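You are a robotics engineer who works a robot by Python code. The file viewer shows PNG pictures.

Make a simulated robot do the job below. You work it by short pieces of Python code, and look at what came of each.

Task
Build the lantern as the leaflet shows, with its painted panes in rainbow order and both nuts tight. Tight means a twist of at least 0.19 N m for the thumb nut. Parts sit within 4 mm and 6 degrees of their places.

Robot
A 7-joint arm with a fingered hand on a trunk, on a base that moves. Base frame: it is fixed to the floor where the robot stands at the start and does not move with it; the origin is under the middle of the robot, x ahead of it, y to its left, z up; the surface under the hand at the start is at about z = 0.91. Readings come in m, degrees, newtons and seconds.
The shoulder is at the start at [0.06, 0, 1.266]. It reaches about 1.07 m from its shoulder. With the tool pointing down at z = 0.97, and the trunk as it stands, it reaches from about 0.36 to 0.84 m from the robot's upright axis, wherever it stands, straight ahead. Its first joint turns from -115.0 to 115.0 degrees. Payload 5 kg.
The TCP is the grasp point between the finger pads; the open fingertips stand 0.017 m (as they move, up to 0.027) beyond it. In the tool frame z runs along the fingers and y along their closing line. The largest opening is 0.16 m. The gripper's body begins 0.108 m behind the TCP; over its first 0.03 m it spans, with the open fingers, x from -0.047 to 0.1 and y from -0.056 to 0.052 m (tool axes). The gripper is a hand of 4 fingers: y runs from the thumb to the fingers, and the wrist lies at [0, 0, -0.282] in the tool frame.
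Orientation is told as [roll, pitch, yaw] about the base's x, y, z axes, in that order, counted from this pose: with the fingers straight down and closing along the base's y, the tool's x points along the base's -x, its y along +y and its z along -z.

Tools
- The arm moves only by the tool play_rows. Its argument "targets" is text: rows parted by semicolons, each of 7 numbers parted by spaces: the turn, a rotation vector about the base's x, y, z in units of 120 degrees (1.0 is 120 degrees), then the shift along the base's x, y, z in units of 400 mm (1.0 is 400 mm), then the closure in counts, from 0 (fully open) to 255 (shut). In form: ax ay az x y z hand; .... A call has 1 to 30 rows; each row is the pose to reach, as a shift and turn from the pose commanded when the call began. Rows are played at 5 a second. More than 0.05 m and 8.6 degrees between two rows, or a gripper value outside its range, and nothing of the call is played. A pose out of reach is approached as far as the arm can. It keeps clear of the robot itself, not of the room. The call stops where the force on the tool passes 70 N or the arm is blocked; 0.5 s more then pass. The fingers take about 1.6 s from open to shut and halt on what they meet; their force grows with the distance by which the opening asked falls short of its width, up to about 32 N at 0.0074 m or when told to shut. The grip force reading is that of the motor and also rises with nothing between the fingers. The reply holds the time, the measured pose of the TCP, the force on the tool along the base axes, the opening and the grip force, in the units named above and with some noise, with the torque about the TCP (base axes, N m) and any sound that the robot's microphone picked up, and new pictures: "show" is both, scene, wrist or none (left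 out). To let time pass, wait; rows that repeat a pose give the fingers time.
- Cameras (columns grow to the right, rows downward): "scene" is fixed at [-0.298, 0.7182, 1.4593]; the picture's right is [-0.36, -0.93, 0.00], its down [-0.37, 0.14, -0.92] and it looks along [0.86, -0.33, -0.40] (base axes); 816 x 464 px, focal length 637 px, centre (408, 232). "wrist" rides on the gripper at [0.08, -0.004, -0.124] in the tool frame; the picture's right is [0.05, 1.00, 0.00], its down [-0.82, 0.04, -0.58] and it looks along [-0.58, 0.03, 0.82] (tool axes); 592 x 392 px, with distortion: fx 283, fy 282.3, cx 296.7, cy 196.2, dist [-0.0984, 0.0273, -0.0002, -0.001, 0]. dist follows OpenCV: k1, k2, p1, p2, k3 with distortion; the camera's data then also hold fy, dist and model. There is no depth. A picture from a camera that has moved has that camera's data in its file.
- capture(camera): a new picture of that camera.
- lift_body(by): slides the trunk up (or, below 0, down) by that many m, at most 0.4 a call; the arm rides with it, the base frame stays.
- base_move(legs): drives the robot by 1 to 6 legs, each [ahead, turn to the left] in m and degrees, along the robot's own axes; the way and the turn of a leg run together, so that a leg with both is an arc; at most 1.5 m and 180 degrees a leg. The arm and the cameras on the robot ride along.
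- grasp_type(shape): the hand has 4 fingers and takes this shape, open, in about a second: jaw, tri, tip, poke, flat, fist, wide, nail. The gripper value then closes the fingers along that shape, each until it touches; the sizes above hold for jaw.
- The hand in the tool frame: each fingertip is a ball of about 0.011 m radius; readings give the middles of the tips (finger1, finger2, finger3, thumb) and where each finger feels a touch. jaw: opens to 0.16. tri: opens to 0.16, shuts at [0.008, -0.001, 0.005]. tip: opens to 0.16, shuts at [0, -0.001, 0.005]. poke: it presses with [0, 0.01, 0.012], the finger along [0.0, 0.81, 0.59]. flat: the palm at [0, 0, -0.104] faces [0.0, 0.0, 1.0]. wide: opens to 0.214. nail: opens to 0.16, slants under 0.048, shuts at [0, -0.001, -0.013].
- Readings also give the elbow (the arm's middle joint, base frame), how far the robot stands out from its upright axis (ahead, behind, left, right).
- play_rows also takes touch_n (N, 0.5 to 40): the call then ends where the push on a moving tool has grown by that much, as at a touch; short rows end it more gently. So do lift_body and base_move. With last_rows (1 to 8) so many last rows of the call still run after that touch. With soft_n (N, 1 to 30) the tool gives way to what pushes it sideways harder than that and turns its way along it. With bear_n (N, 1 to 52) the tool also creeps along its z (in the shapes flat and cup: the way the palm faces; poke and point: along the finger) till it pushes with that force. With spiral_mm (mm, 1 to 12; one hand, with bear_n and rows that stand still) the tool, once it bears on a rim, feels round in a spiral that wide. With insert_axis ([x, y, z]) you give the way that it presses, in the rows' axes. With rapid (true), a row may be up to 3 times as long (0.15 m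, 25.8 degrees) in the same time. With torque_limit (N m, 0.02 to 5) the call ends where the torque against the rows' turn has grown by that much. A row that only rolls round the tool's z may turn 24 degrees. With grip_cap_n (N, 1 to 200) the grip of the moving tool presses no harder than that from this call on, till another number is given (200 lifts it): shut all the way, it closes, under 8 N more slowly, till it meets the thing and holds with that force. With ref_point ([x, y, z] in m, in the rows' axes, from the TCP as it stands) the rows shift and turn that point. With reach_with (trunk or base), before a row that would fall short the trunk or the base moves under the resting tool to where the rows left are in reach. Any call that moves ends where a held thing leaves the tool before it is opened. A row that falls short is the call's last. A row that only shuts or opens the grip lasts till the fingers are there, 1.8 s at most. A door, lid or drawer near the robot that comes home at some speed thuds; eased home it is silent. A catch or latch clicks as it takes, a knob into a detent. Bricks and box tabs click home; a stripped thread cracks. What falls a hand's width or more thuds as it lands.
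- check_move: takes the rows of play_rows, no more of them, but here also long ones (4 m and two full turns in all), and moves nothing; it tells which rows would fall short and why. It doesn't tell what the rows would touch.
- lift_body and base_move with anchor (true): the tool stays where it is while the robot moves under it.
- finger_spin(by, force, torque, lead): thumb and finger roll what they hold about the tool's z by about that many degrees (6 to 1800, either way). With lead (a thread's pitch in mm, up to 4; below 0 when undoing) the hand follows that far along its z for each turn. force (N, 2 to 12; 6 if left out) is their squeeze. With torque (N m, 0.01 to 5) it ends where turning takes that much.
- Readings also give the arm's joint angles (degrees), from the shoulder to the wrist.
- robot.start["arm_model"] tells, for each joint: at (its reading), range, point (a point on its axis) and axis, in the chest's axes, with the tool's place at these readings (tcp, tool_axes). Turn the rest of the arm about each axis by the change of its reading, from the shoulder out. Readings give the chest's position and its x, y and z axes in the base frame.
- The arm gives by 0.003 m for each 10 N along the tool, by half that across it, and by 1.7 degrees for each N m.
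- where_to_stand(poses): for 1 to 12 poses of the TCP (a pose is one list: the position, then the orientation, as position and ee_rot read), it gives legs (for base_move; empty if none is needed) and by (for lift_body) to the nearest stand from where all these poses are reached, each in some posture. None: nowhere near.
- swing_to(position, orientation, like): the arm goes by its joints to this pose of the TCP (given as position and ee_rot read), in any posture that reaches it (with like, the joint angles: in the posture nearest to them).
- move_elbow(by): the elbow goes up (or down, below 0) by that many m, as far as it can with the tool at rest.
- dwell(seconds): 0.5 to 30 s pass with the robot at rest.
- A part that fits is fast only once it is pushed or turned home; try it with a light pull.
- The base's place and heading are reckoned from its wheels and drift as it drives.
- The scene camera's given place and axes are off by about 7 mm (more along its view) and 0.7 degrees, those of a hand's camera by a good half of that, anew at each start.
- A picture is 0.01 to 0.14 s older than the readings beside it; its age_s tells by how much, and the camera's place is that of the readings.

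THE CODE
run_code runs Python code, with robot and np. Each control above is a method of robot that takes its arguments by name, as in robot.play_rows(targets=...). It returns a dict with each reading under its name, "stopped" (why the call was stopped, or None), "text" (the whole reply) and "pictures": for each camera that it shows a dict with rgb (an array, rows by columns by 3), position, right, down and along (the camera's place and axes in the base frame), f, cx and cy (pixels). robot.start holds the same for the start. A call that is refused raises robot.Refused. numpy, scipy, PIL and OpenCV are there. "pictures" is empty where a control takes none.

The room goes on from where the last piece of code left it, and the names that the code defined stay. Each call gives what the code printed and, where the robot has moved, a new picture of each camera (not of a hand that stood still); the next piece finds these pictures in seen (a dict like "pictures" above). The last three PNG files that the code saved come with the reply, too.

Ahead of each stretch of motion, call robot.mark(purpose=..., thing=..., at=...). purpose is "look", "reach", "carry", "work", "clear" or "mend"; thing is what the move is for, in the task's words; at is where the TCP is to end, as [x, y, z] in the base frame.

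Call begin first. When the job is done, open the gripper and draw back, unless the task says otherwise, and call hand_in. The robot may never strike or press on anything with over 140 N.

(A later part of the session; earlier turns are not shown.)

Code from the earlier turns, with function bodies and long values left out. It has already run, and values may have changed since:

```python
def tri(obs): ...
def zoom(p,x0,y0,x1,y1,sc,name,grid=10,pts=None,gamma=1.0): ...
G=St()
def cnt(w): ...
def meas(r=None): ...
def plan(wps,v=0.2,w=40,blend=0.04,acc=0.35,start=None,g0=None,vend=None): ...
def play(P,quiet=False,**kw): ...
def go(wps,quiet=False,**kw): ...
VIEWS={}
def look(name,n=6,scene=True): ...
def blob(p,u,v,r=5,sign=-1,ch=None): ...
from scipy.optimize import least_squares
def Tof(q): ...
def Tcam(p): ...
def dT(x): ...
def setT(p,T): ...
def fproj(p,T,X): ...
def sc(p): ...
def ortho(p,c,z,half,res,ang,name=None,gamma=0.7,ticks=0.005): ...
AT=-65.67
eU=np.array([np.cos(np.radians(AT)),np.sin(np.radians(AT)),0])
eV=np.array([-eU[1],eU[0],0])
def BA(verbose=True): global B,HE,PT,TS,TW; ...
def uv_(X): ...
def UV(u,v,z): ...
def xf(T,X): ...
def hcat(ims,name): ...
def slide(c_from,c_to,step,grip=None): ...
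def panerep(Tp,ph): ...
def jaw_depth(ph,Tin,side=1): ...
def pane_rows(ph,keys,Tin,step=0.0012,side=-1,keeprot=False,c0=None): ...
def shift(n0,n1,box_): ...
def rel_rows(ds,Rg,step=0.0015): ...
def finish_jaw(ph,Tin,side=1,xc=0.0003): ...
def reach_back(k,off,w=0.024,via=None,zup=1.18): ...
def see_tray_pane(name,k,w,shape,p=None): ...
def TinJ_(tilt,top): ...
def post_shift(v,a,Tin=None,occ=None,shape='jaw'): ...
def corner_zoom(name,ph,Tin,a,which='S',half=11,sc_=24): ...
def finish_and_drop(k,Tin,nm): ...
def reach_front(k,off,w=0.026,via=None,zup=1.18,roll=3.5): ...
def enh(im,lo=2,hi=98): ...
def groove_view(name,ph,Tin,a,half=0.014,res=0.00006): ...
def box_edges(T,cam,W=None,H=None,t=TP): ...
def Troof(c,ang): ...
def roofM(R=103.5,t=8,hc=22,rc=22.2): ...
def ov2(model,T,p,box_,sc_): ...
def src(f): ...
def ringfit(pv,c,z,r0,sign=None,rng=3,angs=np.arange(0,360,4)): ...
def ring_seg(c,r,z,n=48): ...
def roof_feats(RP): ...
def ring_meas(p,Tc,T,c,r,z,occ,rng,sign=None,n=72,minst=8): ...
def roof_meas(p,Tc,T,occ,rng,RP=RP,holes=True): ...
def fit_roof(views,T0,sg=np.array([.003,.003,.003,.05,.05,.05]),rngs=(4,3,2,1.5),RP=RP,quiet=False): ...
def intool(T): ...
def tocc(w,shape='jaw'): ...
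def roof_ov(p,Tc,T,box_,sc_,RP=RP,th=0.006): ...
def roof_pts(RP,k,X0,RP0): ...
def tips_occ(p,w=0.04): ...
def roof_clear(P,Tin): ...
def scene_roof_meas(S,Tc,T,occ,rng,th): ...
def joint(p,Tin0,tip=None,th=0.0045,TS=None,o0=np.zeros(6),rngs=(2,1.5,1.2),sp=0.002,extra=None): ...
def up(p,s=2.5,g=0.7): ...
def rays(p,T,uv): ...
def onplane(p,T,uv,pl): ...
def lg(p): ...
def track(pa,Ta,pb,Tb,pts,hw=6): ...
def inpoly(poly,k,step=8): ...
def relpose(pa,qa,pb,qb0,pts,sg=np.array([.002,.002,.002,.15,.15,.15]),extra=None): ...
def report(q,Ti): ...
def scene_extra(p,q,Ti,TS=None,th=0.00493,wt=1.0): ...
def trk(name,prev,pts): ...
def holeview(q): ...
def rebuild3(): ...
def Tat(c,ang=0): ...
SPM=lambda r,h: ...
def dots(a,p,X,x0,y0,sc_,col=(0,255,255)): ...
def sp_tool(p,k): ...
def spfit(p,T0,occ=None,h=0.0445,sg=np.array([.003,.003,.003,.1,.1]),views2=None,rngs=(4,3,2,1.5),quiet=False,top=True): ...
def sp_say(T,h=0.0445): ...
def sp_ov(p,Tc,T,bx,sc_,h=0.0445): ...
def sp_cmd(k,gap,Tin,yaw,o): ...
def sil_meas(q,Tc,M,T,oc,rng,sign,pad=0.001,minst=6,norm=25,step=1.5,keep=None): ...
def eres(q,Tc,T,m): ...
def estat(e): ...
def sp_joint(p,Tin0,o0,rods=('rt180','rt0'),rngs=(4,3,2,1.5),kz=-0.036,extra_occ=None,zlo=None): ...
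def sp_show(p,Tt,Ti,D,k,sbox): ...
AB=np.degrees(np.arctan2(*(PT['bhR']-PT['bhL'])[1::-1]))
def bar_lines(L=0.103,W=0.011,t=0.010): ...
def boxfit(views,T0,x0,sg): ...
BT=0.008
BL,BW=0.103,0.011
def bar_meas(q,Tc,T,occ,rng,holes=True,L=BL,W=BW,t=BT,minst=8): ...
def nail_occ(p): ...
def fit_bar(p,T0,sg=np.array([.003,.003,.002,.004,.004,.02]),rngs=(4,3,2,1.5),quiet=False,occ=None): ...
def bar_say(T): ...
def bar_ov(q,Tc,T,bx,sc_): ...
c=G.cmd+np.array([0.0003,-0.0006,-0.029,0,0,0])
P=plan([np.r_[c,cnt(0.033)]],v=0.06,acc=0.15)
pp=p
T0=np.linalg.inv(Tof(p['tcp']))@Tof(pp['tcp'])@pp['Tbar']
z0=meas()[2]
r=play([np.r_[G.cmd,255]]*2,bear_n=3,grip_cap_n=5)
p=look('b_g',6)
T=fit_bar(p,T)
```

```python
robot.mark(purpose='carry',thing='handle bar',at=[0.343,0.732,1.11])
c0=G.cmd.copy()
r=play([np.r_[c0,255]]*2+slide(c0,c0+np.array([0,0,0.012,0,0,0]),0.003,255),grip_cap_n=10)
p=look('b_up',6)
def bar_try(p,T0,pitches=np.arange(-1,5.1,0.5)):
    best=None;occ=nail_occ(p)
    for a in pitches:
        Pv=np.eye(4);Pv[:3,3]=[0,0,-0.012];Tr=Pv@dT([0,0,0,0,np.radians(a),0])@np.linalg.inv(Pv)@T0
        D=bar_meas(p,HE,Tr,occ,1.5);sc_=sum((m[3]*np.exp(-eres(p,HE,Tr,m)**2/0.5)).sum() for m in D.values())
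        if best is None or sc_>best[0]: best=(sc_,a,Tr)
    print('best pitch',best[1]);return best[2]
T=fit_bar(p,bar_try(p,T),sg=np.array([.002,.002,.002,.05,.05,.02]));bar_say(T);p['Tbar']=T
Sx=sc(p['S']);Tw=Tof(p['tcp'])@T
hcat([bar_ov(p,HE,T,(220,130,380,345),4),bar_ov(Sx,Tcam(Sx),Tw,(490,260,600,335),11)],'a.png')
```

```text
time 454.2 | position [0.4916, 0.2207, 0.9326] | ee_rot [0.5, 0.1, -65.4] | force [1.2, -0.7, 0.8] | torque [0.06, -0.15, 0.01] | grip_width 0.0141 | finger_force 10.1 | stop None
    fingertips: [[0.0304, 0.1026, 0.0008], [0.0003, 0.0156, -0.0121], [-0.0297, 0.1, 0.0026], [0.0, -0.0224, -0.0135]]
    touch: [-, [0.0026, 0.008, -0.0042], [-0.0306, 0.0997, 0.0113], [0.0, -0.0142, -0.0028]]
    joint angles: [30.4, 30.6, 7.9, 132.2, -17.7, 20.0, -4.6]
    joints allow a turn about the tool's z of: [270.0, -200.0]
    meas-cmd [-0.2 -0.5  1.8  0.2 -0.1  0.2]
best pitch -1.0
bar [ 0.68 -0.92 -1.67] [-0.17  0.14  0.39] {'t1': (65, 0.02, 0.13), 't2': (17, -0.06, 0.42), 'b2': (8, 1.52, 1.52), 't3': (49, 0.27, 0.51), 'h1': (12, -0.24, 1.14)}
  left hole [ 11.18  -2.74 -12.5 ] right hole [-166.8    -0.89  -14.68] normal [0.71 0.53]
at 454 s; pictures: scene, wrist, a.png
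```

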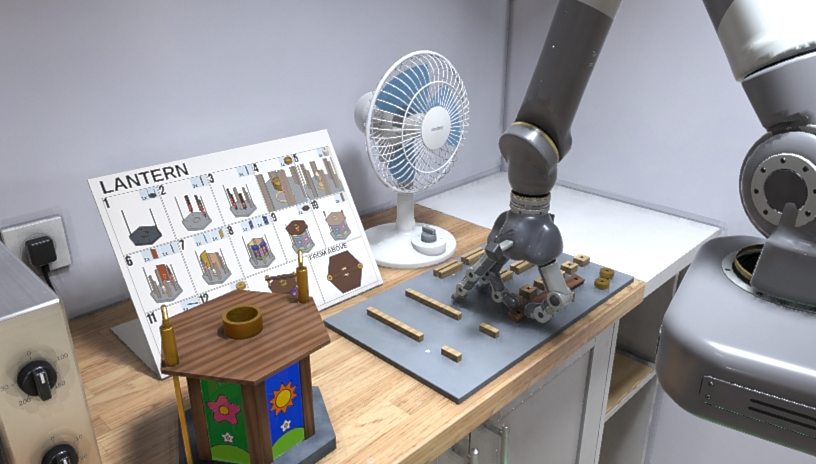

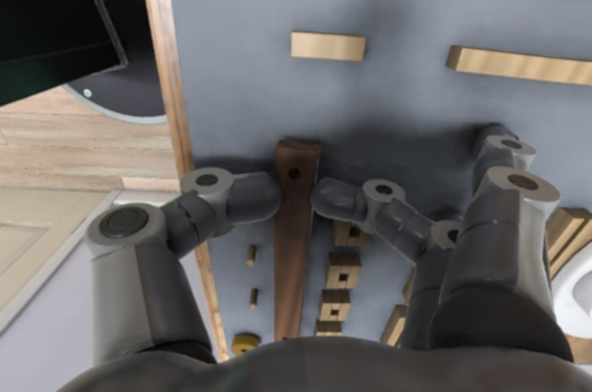

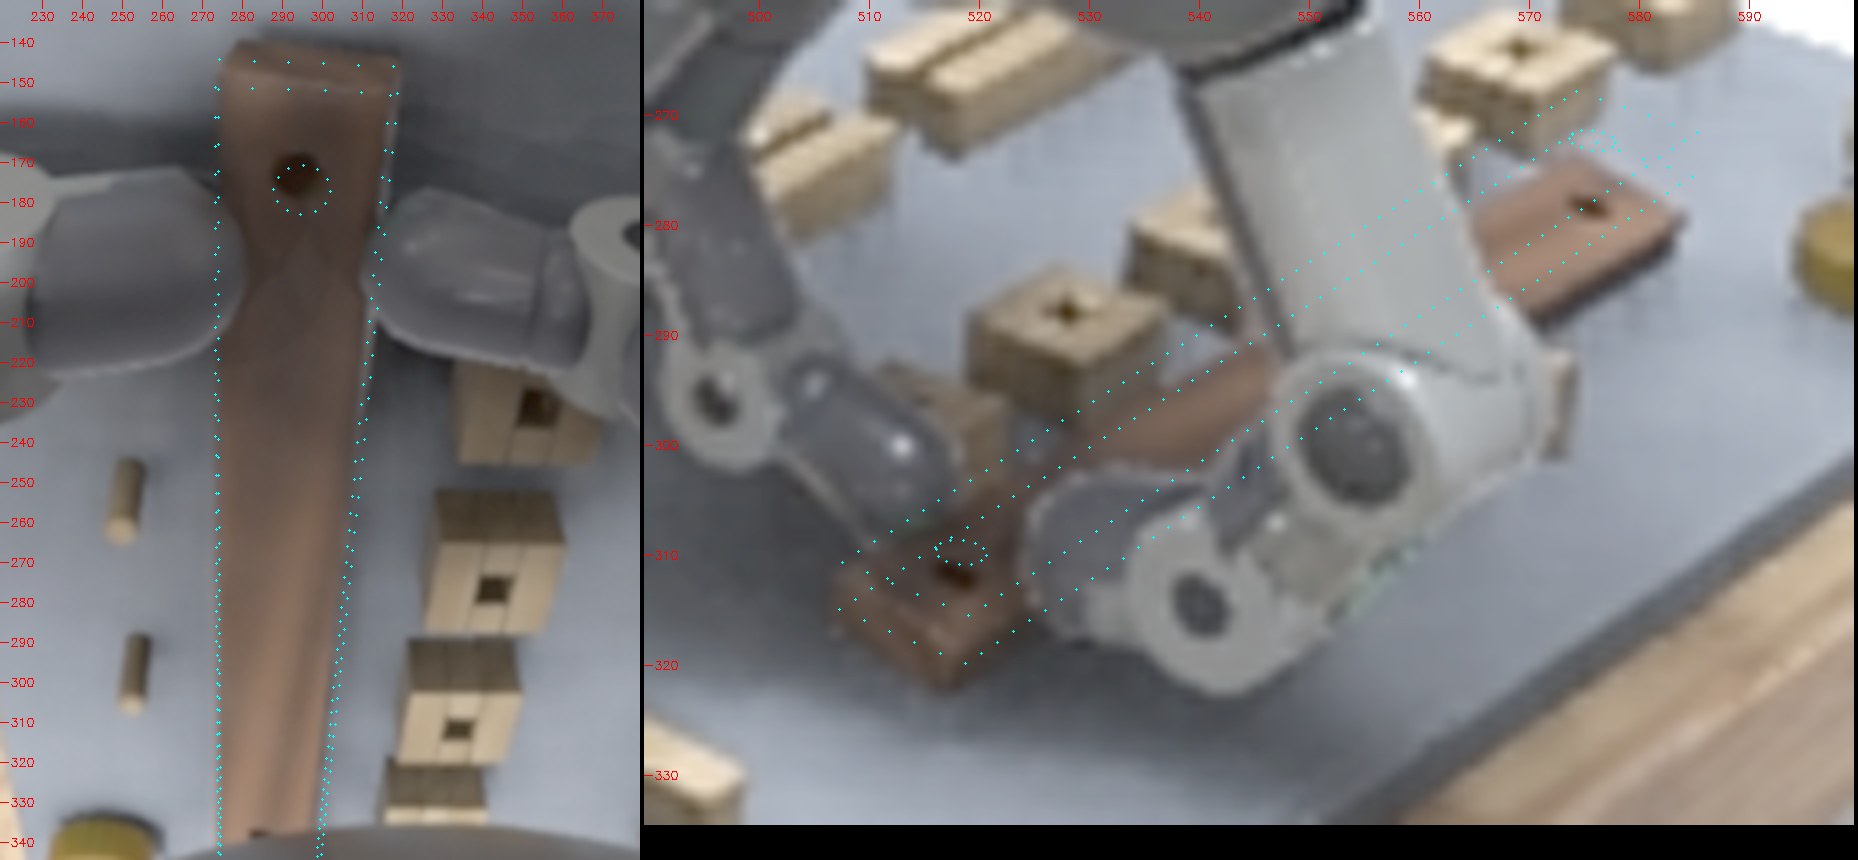

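```python
p=look('b_up',16)
Sx=sc(p['S']);Tsx=Tcam(Sx);Tt=Tof(p['tcp'])
# hand-picked points: near hole, end corners (wrist); both holes, far corners (scene)
a=enh(zoom(p,262,130,332,215,12,None,5),1,99.5);b=enh(zoom(p['S'],500,300,535,328,24,None,5),1,99);hcat([a,b],'a.png')
zoom(p['S'],555,265,595,297,20,'b.png',5)
```

```text
at 454 s; pictures: a.png, b.png
```

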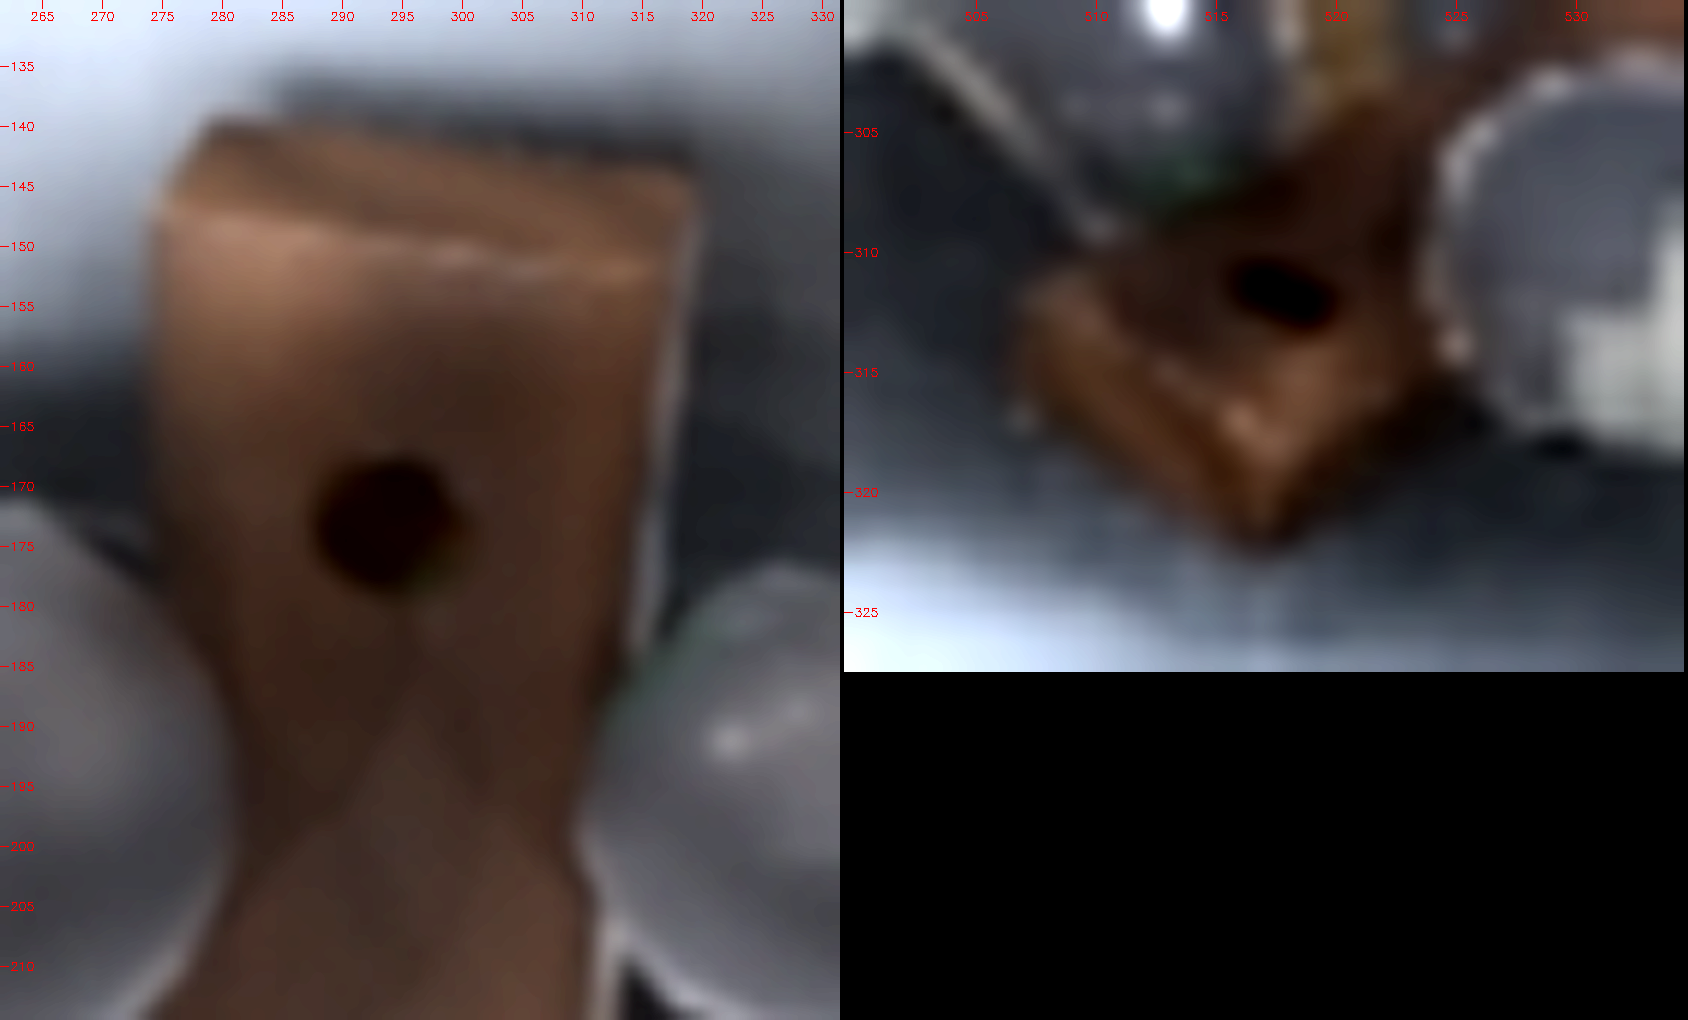

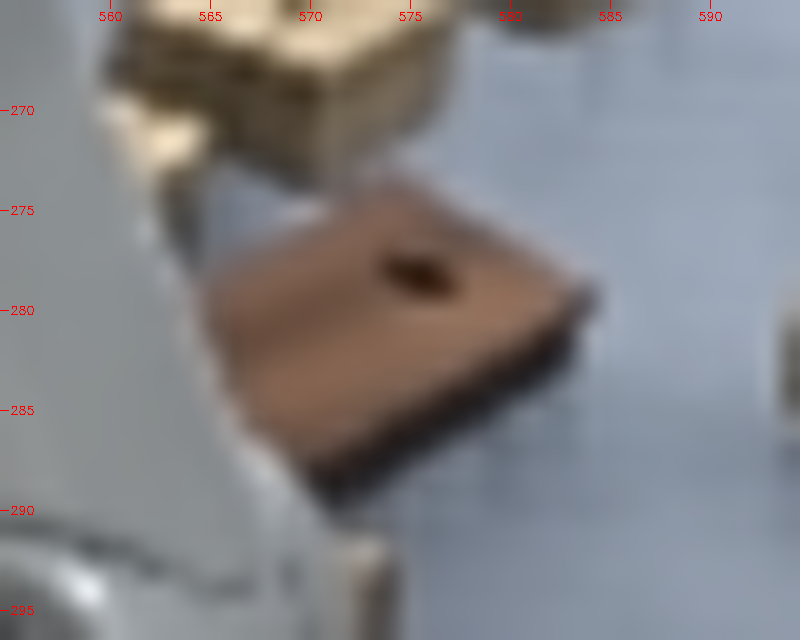

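```python
q0=VIEWS['b_g'];S0b=q0['S']
# scene offset, taken from the at-rest picture
Tw0=Tof(q0['tcp'])@q0['Tbar']
for s_,uv in((-1,(516.4,315.7)),(1,(574.3,279.1))): print(fproj(S0b,Tsx,xf(Tw0,np.array([[s_*0.089,0,0]])))[0]-uv)
sy=np.sign((VIEWS['b_g']['Tbar'][:3,:3]@[0,1,0])[1])
ow=[((-BL,-sy*BW,0),(274,146.7)),((-BL,sy*BW,0),(316.5,152.3)),((-BL,-sy*BW,-BT),(279,139.3)),((-BL,sy*BW,-BT),(319.5,143.5)),((-0.089,0,0),(293.8,173.3))]
os_=[((-0.089,0,0),(517.8,311.7)),((0.089,0,0),(575.4,278.3)),((BL,sy*BW,0),(574.3,273)),((BL,-sy*BW,0),(584.5,279.3))]
T0=q0['Tbar']
s=least_squares(lambda x:np.concatenate([(fproj(p,HE,xf(T0@dT(x),np.array([a])))[0]-b)/0.7 for a,b in ow]+[(fproj(p['S'],Tsx,xf(Tt@T0@dT(x),np.array([a])))[0]-b)/0.5 for a,b in os_]),np.zeros(6),x_scale=[.001]*3+[.02]*3)
T=T0@dT(s.x);print((s.fun).round(1));bar_say(T)
T=fit_bar(p,T,sg=np.array([.001,.001,.001,.05,.01,.01]),rngs=(2,1.5));bar_say(T);p['Tbar']=T
Tw=Tt@T;print('lowest corner heights over rest',[(round((xf(Tw,np.array([[a,b,-BT]]))[0,2]-(Tw0[2,3]-BT))*1e3,1)) for a in(-BL,BL) for b in(-BW,BW)])
hcat([bar_ov(p,HE,T,(220,130,380,345),4),bar_ov(Sx,Tsx,Tw,(490,260,600,335),11)],'a.png')
```

```text
[0.03366902 0.38237012]
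[0.18274736 0.85050673]
[-0.4 -1.2  1.3 -0.3 -1.5 -0.2  0.4  2.1  0.5 -0.4  1.1  0.6 -0.1  0.2
 -0.2  0.  -0.1 -0.2]
  left hole [11.28 -3.23 -8.57] right hole [-166.62   -1.68   -2.69] normal [ -1.96 -12.2 ]
bar [-0.32 -0.16  0.57] [ 0.95  0.15 -0.22] {'t1': (69, -0.07, 0.14), 't2': (25, 0.03, 0.14), 'b2': (23, -0.33, 0.33), 'b3': (55, 0.05, 0.12), 'h1': (24, 0.32, 0.32)}
  left hole [11.57 -3.23 -9.42] right hole [-166.31   -2.23   -2.92] normal [ -2.11 -13.12]
lowest corner heights over rest [np.float64(7.7), np.float64(13.0), np.float64(-0.1), np.float64(5.1)]
at 454 s; pictures: a.png
```

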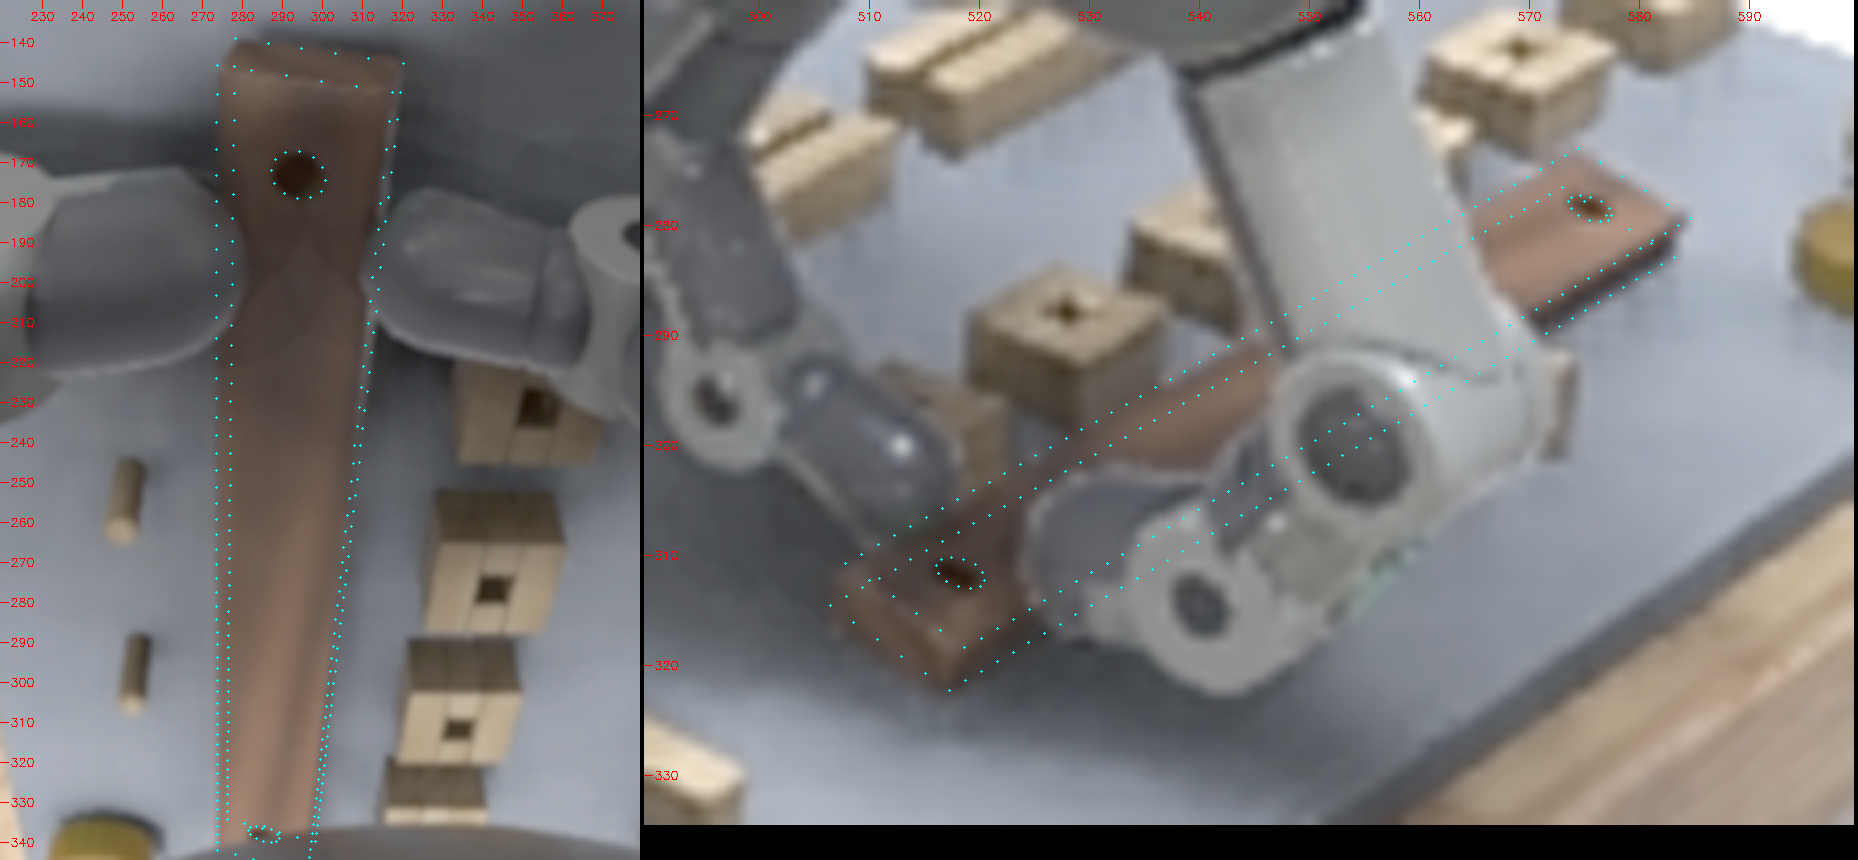

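```python
q=VIEWS['s2_a'];pv2=setT(q,Tof(q['true'])@HE)
qh=VIEWS['b_h'];pvh=setT(qh,Tof(qh['tcp'])@HE);qa=VIEWS['b_at'];pva=setT(qa,Tof(qa['tcp'])@HE)
S_=sc(VIEWS['s2_c']['S'])
X,e=tri([(pvh,292,29.5),(S_,495.5,330.6)]);print('near-left top corner',uv_(X),X[2],e)
a=ortho(pv2,UV(0.09,0.59,0.935),0.935,(0.13,0.13),0.0003,AT,None,ticks=0.01)
b=ortho(pvh,UV(0.09,0.59,0.935),0.935,(0.13,0.13),0.0003,AT,None,ticks=0.01)
hcat([a,b],'a.png')
b=ortho(S_,UV(0.09,0.59,0.935),0.935,(0.13,0.13),0.0003,AT,'b.png',ticks=0.01)
```

```text
near-left top corner [0.074 0.532 0.937] 0.9366060134183193 [array([-0.,  0.]), array([-0., -0.])]
at 454 s; pictures: a.png, b.png
```

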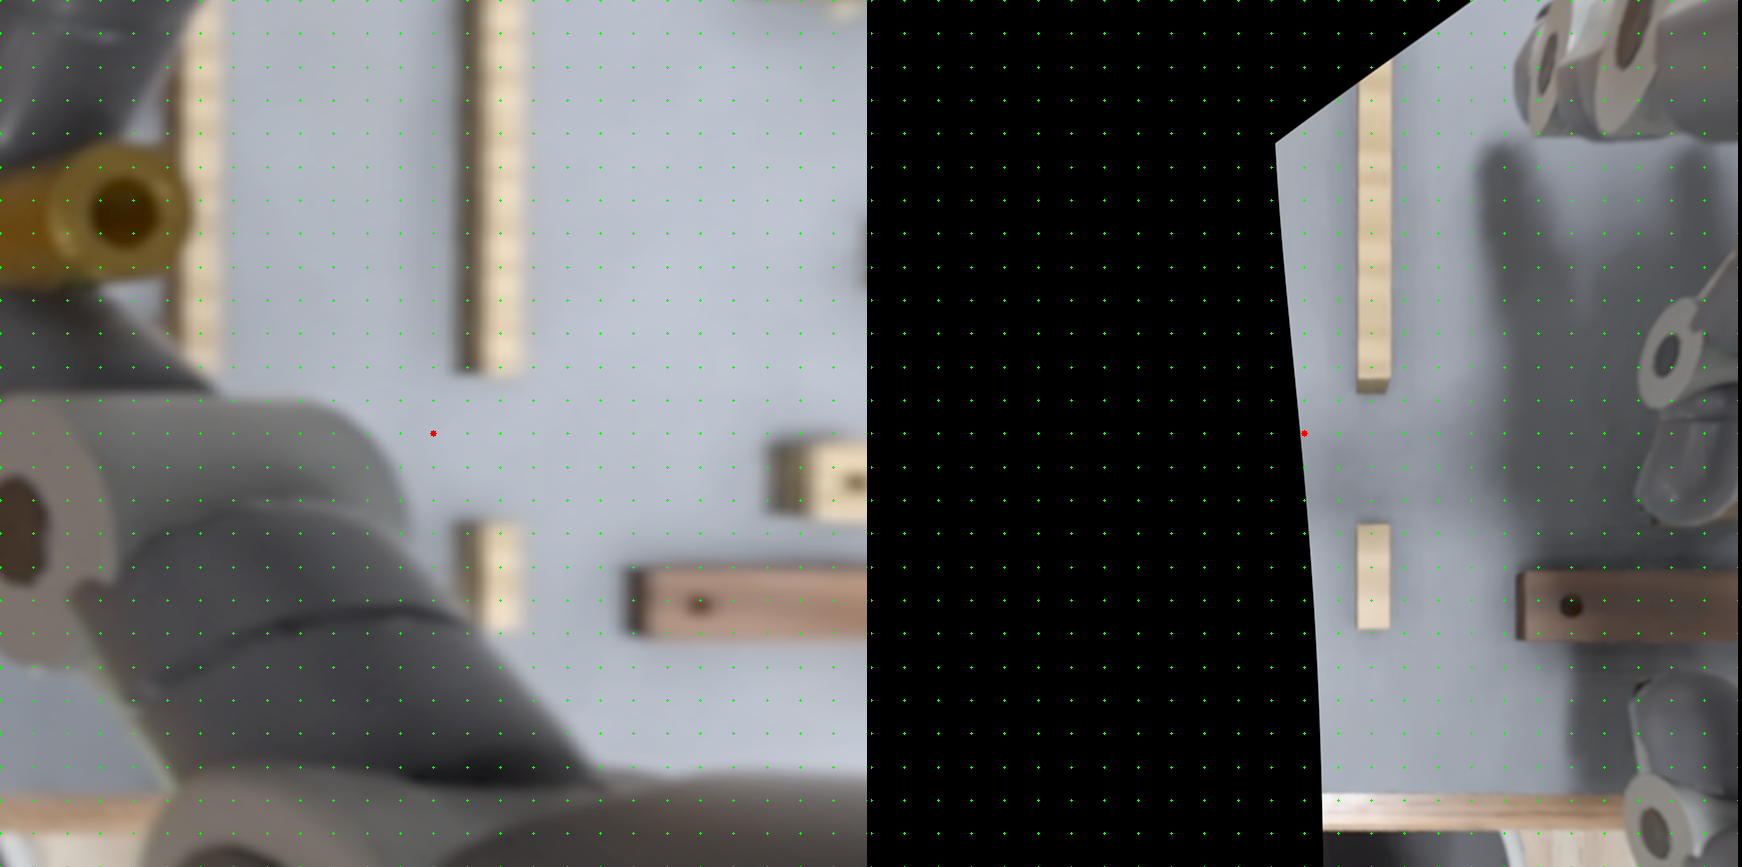

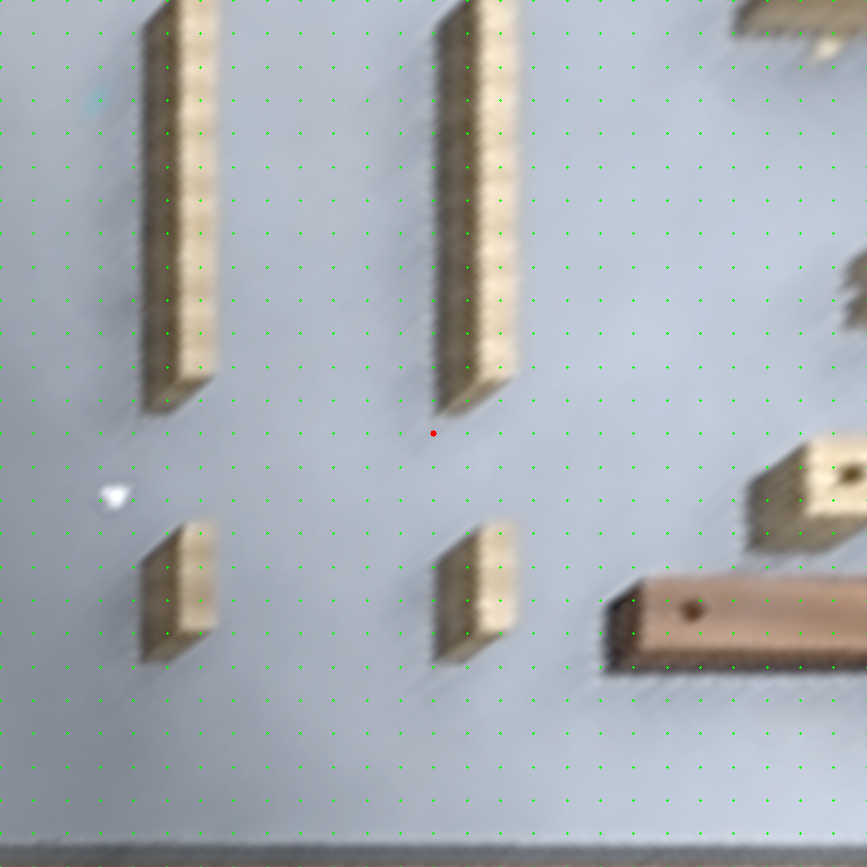

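```python
print('finger ball px',fproj(p,HE,p['tips'][1]),'thumb',fproj(p,HE,p['tips'][3]),HE[:3,3])
def duv(du,dv,dz): return np.r_[-eU[:2]*du+eV[:2]*dv,dz,0,0,0]
c0=G.cmd.copy();print(uv_(meas()[:3]))
robot.mark(purpose='mend',thing='handle bar',at=[float(v) for v in (meas()+duv(0.0855,0.0095,0.007))[:3]])
W=[np.r_[c0+duv(0.012,0.002,0.017),255],np.r_[c0+duv(0.080,0.0095,0.017),255],np.r_[c0+duv(0.0855,0.0095,0.0075),255]]
P=plan(W,v=0.05,acc=0.1,blend=[0.01,0.006]);print(len(P))
r=play(P)
pp=p;p=look('b_dr')
print(uv_(meas()[:3]))
T=fit_bar(p,bar_try(p,pp['Tbar'],np.arange(-2,6,0.5)),sg=np.array([.002,.002,.002,.1,.05,.05]));bar_say(T);p['Tbar']=T
Sx=sc(p['S']);Tw=Tof(p['tcp'])@T
hcat([bar_ov(p,HE,T,(220,130,380,345),4),bar_ov(Sx,Tsx,Tw,(450,275,570,355),10)],'a.png')
```

```text
finger ball px [[328.2853022  195.79767826]] thumb [[256.59355952 194.57643292]] [ 0.08523592 -0.00623271 -0.13598987]
[-0.001  0.539  0.933]
13
time 457.3 | position [0.4666, 0.3014, 0.9384] | ee_rot [0.2, 0.2, -65.5] | force [-0.3, -0.9, 2.7] | torque [-0.02, 0.06, -0.03] | grip_width 0.0133 | finger_force 9.9 | stop None
    fingertips: [[0.0295, 0.0971, 0.0036], [0.0, 0.0157, -0.0109], [-0.0294, 0.096, 0.0047], [0.0004, -0.0221, -0.0135]]
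    touch: [-, [0.0012, 0.0091, -0.0048], -, [0.0017, -0.0137, -0.0043]]
    joint angles: [17.2, 29.9, 7.3, 131.7, -16.4, 21.7, 6.0]
    joints allow a turn about the tool's z of: [260.0, -220.0]
    meas-cmd [ 1.37 -1.62  0.1  -0.1   0.    0.1 ]
[0.082 0.549 0.938]
best pitch 5.5
bar [-0.71  0.35  0.15] [-4.44 -0.25 -0.44] {'t1': (68, 0.02, 0.06), 't2': (17, 0.05, 0.33), 'b2': (23, -0.03, 0.19), 't3': (56, -0.3, 0.41), 'h1': (18, -0.0, 0.24)}
  left hole [ 12.48  -2.19 -10.61] right hole [-164.03   -2.68   12.41] normal [-7.3  -8.76]
at 457 s; pictures: scene, wrist, a.png
```

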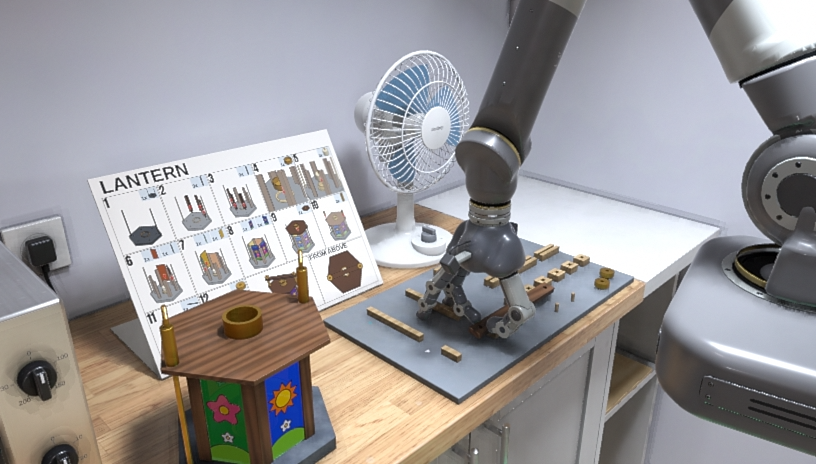

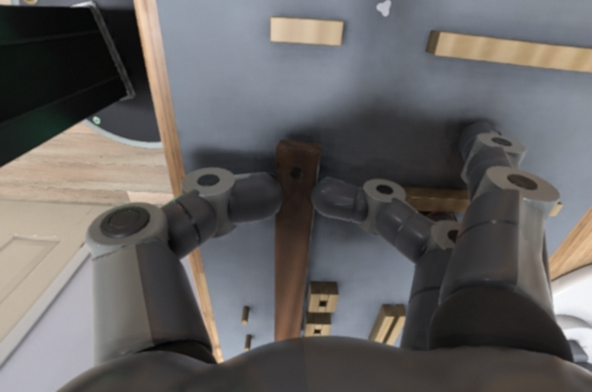

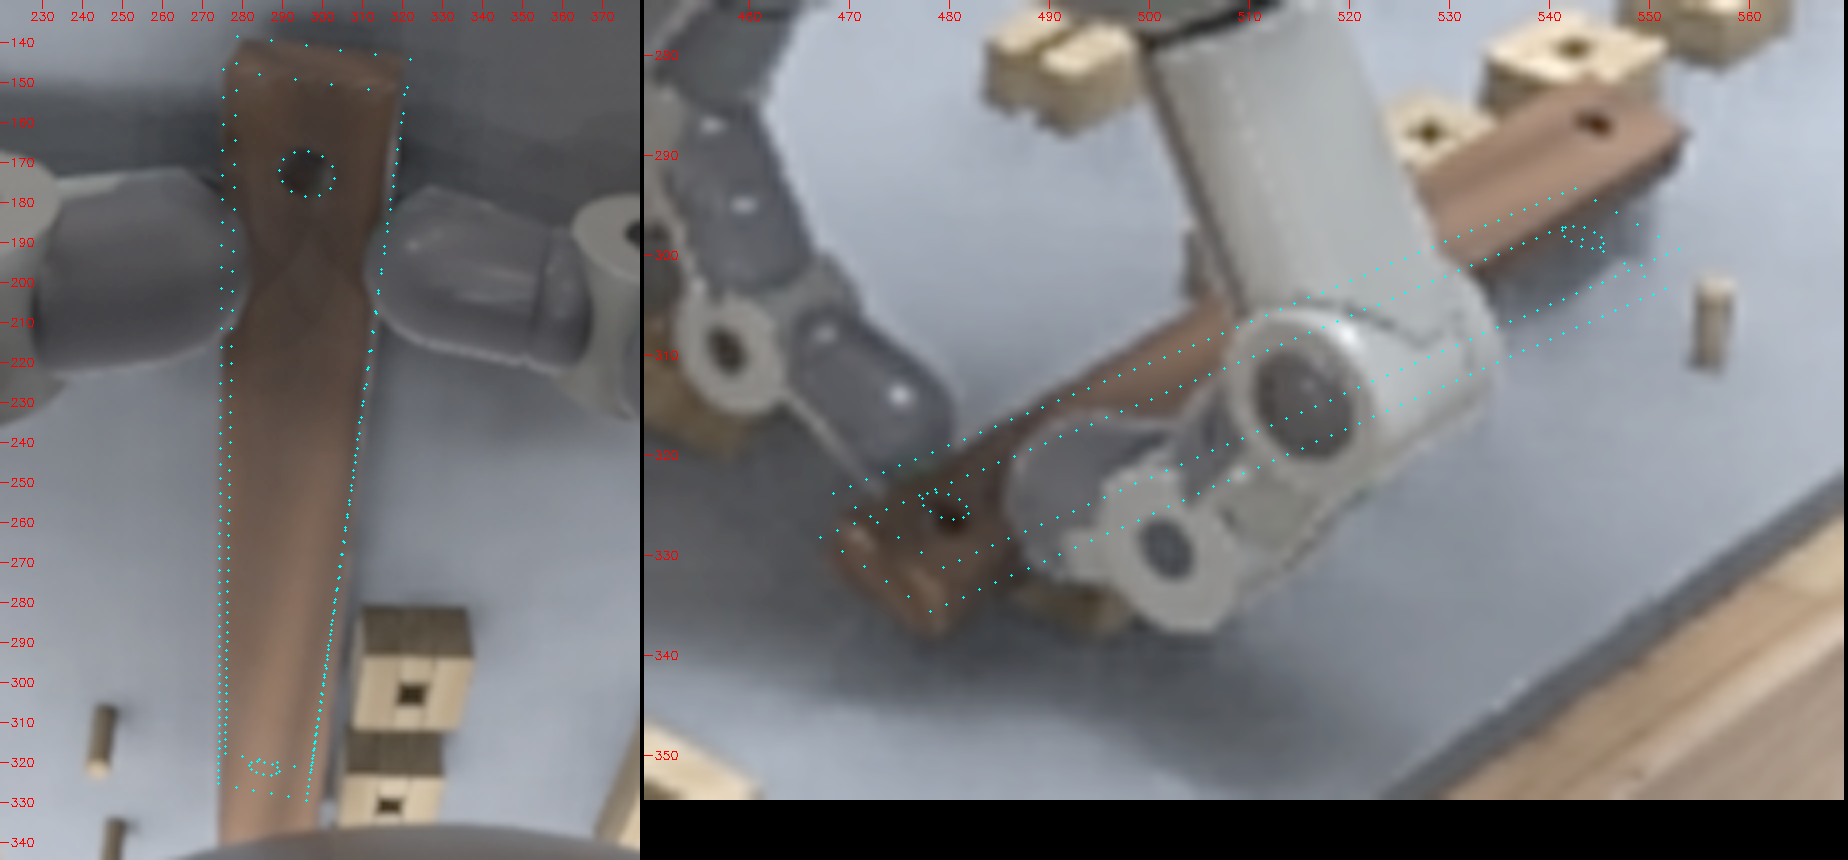

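```python
Tt=Tof(p['tcp']);T0=pp['Tbar']
hn=blob(p['S'],480.2,326,3);hf=blob(p['S'],544.5,286.8,3);print(hn,hf)
ow=[((-0.089,0,0),blob(p,295.5,172.5,9))]
os_=[((-0.089,0,0),np.array(hn)+[0.0,0.4]),((0.089,0,0),np.array(hf)+[0.2,0.8])]
s=least_squares(lambda x:np.concatenate([x/[.003,.003,.003,.02,.1,.05]]+[(fproj(p,HE,xf(T0@dT(x),np.array([a])))[0]-b)/0.7 for a,b in ow]+[(fproj(p['S'],Tsx,xf(Tt@T0@dT(x),np.array([a])))[0]-b)/0.5 for a,b in os_]),np.zeros(6),x_scale=[.001]*3+[.02]*3)
T=T0@dT(s.x);bar_say(T)
T=fit_bar(p,T,sg=np.array([.001,.001,.001,.05,.004,.01]),rngs=(3,2,1.5));bar_say(T);p['Tbar']=T
Tw=Tt@T;print('corner heights over tray',[(round((xf(Tw,np.array([[a,b,-BT]]))[0,2]-(Tw0[2,3]-BT))*1e3,1)) for a in(-BL,BL) for b in(-BW,BW)],[uv_(v) for v in xf(Tw,np.array([[-BL,0,0],[0,0,0],[BL,0,0]]))])
hcat([bar_ov(p,HE,T,(220,130,380,345),4),bar_ov(Sx,Tsx,Tw,(450,275,570,355),10)],'a.png')
```

```text
(np.float64(480.0), np.float64(326.26)) (np.float64(544.54), np.float64(286.84))
  left hole [11.16 -2.63 -7.65] right hole [-166.83   -1.61   -6.56] normal [ -0.42 -13.13]
bar [-0.01 -0.1  -0.06] [-0.24  0.03 -0.15] {'t1': (69, 0.03, 0.07), 't2': (9, 1.08, 1.08), 'b2': (22, -0.29, 0.29), 'b3': (67, 0.32, 0.41), 'h1': (24, 0.42, 0.42)}
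  left hole [11.18 -2.49 -7.67] right hole [-166.82   -1.91   -6.38] normal [ -0.45 -12.9 ]
corner heights over tray [np.float64(11.5), np.float64(16.6), np.float64(9.3), np.float64(14.3)] [array([0.108, 0.547, 0.946]), array([0.005, 0.547, 0.945]), array([-0.098,  0.548,  0.944])]
at 457 s; pictures: a.png
```

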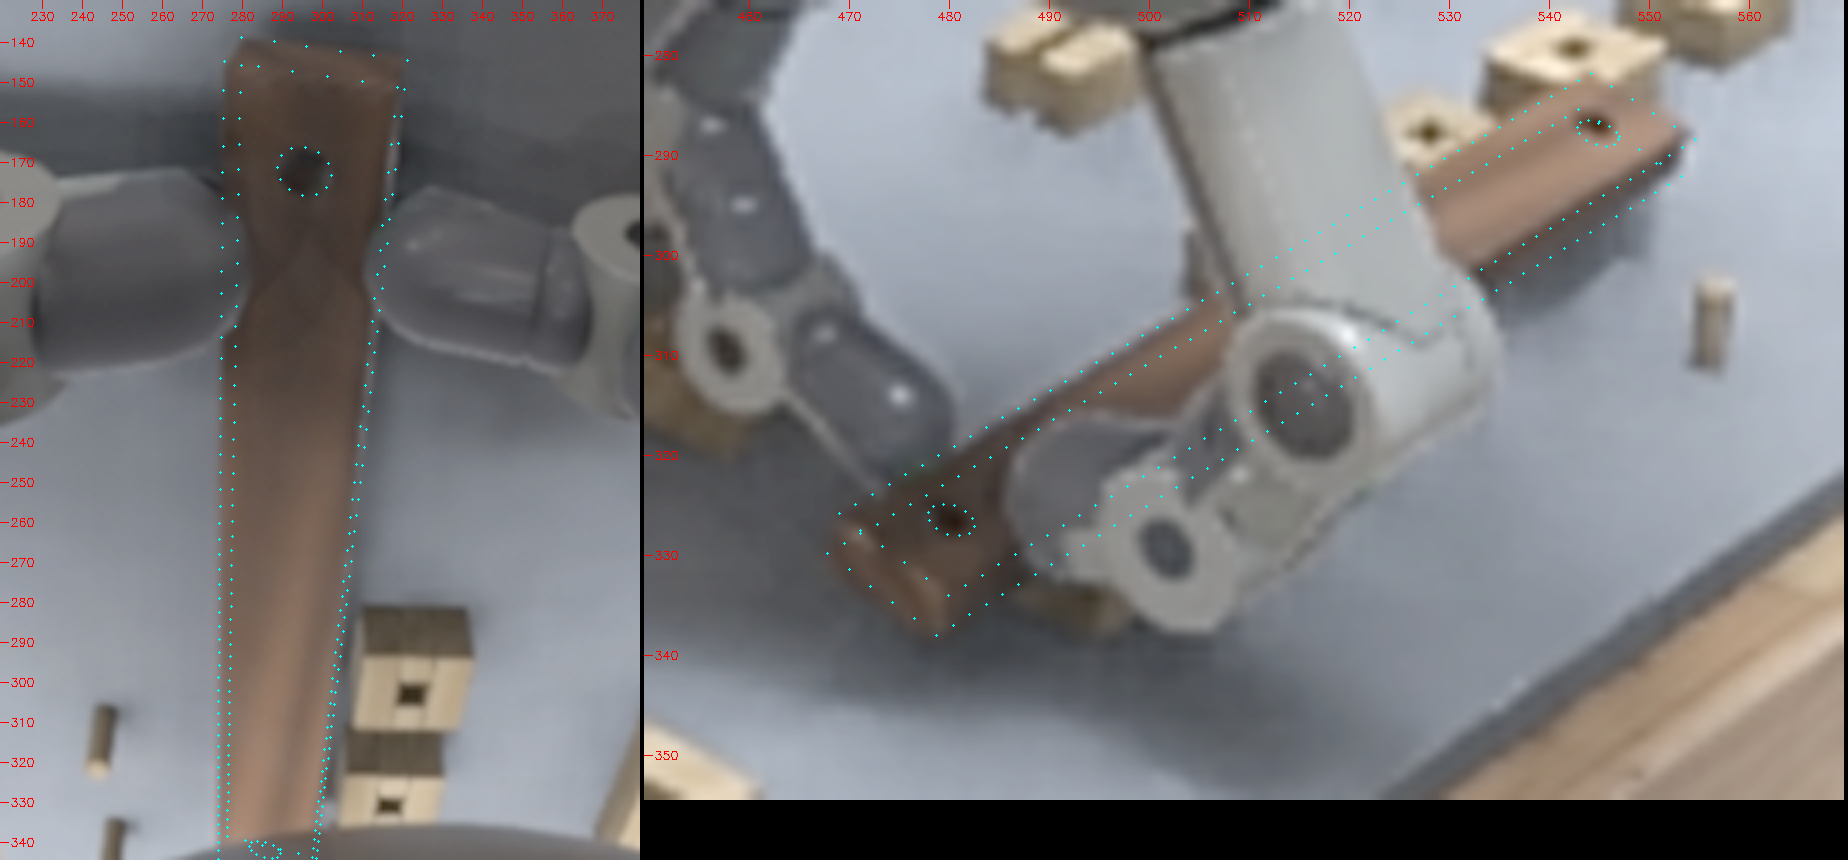

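```python
c0=G.cmd.copy()
r=play([np.r_[c0+duv(0,0,0.001),255],np.r_[c0+duv(0,0,0.0015),cnt(0.02)],np.r_[c0+duv(0,0,0.0015),cnt(0.036)]],quiet=True);print(r['fingertips'],r['force'],r['text'].split('\n')[-1])
W=[np.r_[c0+duv(0,0,0.03),cnt(0.04)],np.r_[c0+duv(-0.057,0.001,0.05),cnt(0.06)]]
r=go(W,v=0.1,acc=0.25,blend=0.012,quiet=True)
r=robot.grasp_type(shape='jaw');G.last=r;G.grip=0
p=look('b_h2')
# leaning pose as first guess
inc=np.arctan(0.012/0.162);T0w=Troof(UV(0.0053,0.549,0)+[0,0,0],AB)@dT([0,0,0,0,inc,0]);T0w[2,3]=0.9235+0.103*np.sin(inc)+BT
T=fit_bar(p,np.linalg.inv(Tof(p['tcp']))@T0w,sg=np.array([.003,.003,.002,.01,.01,.03]),rngs=(6,4,3,2,1.5),occ=tocc(0.16,'jaw'));bar_say(T);p['Tbar']=T
Sx=sc(p['S']);Tw=Tof(p['tcp'])@T;print([uv_(v) for v in xf(Tw,np.array([[-BL,0,0],[0,0,0],[BL,0,0]]))])
hcat([bar_ov(p,HE,T,(220,10,380,300),3),bar_ov(Sx,Tsx,Tw,(450,275,570,355),10)],'a.png')
```

```text
[[0.0303, 0.1237, -0.0137], [-0.0002, 0.0279, -0.0115], [-0.03, 0.1243, -0.0136], [-0.0005, -0.0315, -0.0139]] [0.3, -0.5, 0.6] chest axes: [[0.8048, 0.5936, -0.0001], [-0.5936, 0.8048, 0.0], [0.0, 0.0001, 1.0]]
bar [-0.49  1.13 -0.18] [-0.09 -0.61  1.8 ] {'t0': (14, -0.01, 0.06), 't1': (185, 0.09, 0.14), 'b2': (24, -0.1, 0.1), 't3': (173, 0.04, 0.17), 'h0': (24, 0.34, 0.34), 'h1': (24, -0.52, 0.52)}
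  left hole [67.17 -3.3  45.02] right hole [-110.43    2.25   55.69] normal [-3.43  0.28]
[array([0.109, 0.547, 0.945]), array([0.006, 0.55 , 0.939]), array([-0.097,  0.554,  0.932])]
at 462 s; pictures: scene, wrist, a.png
```

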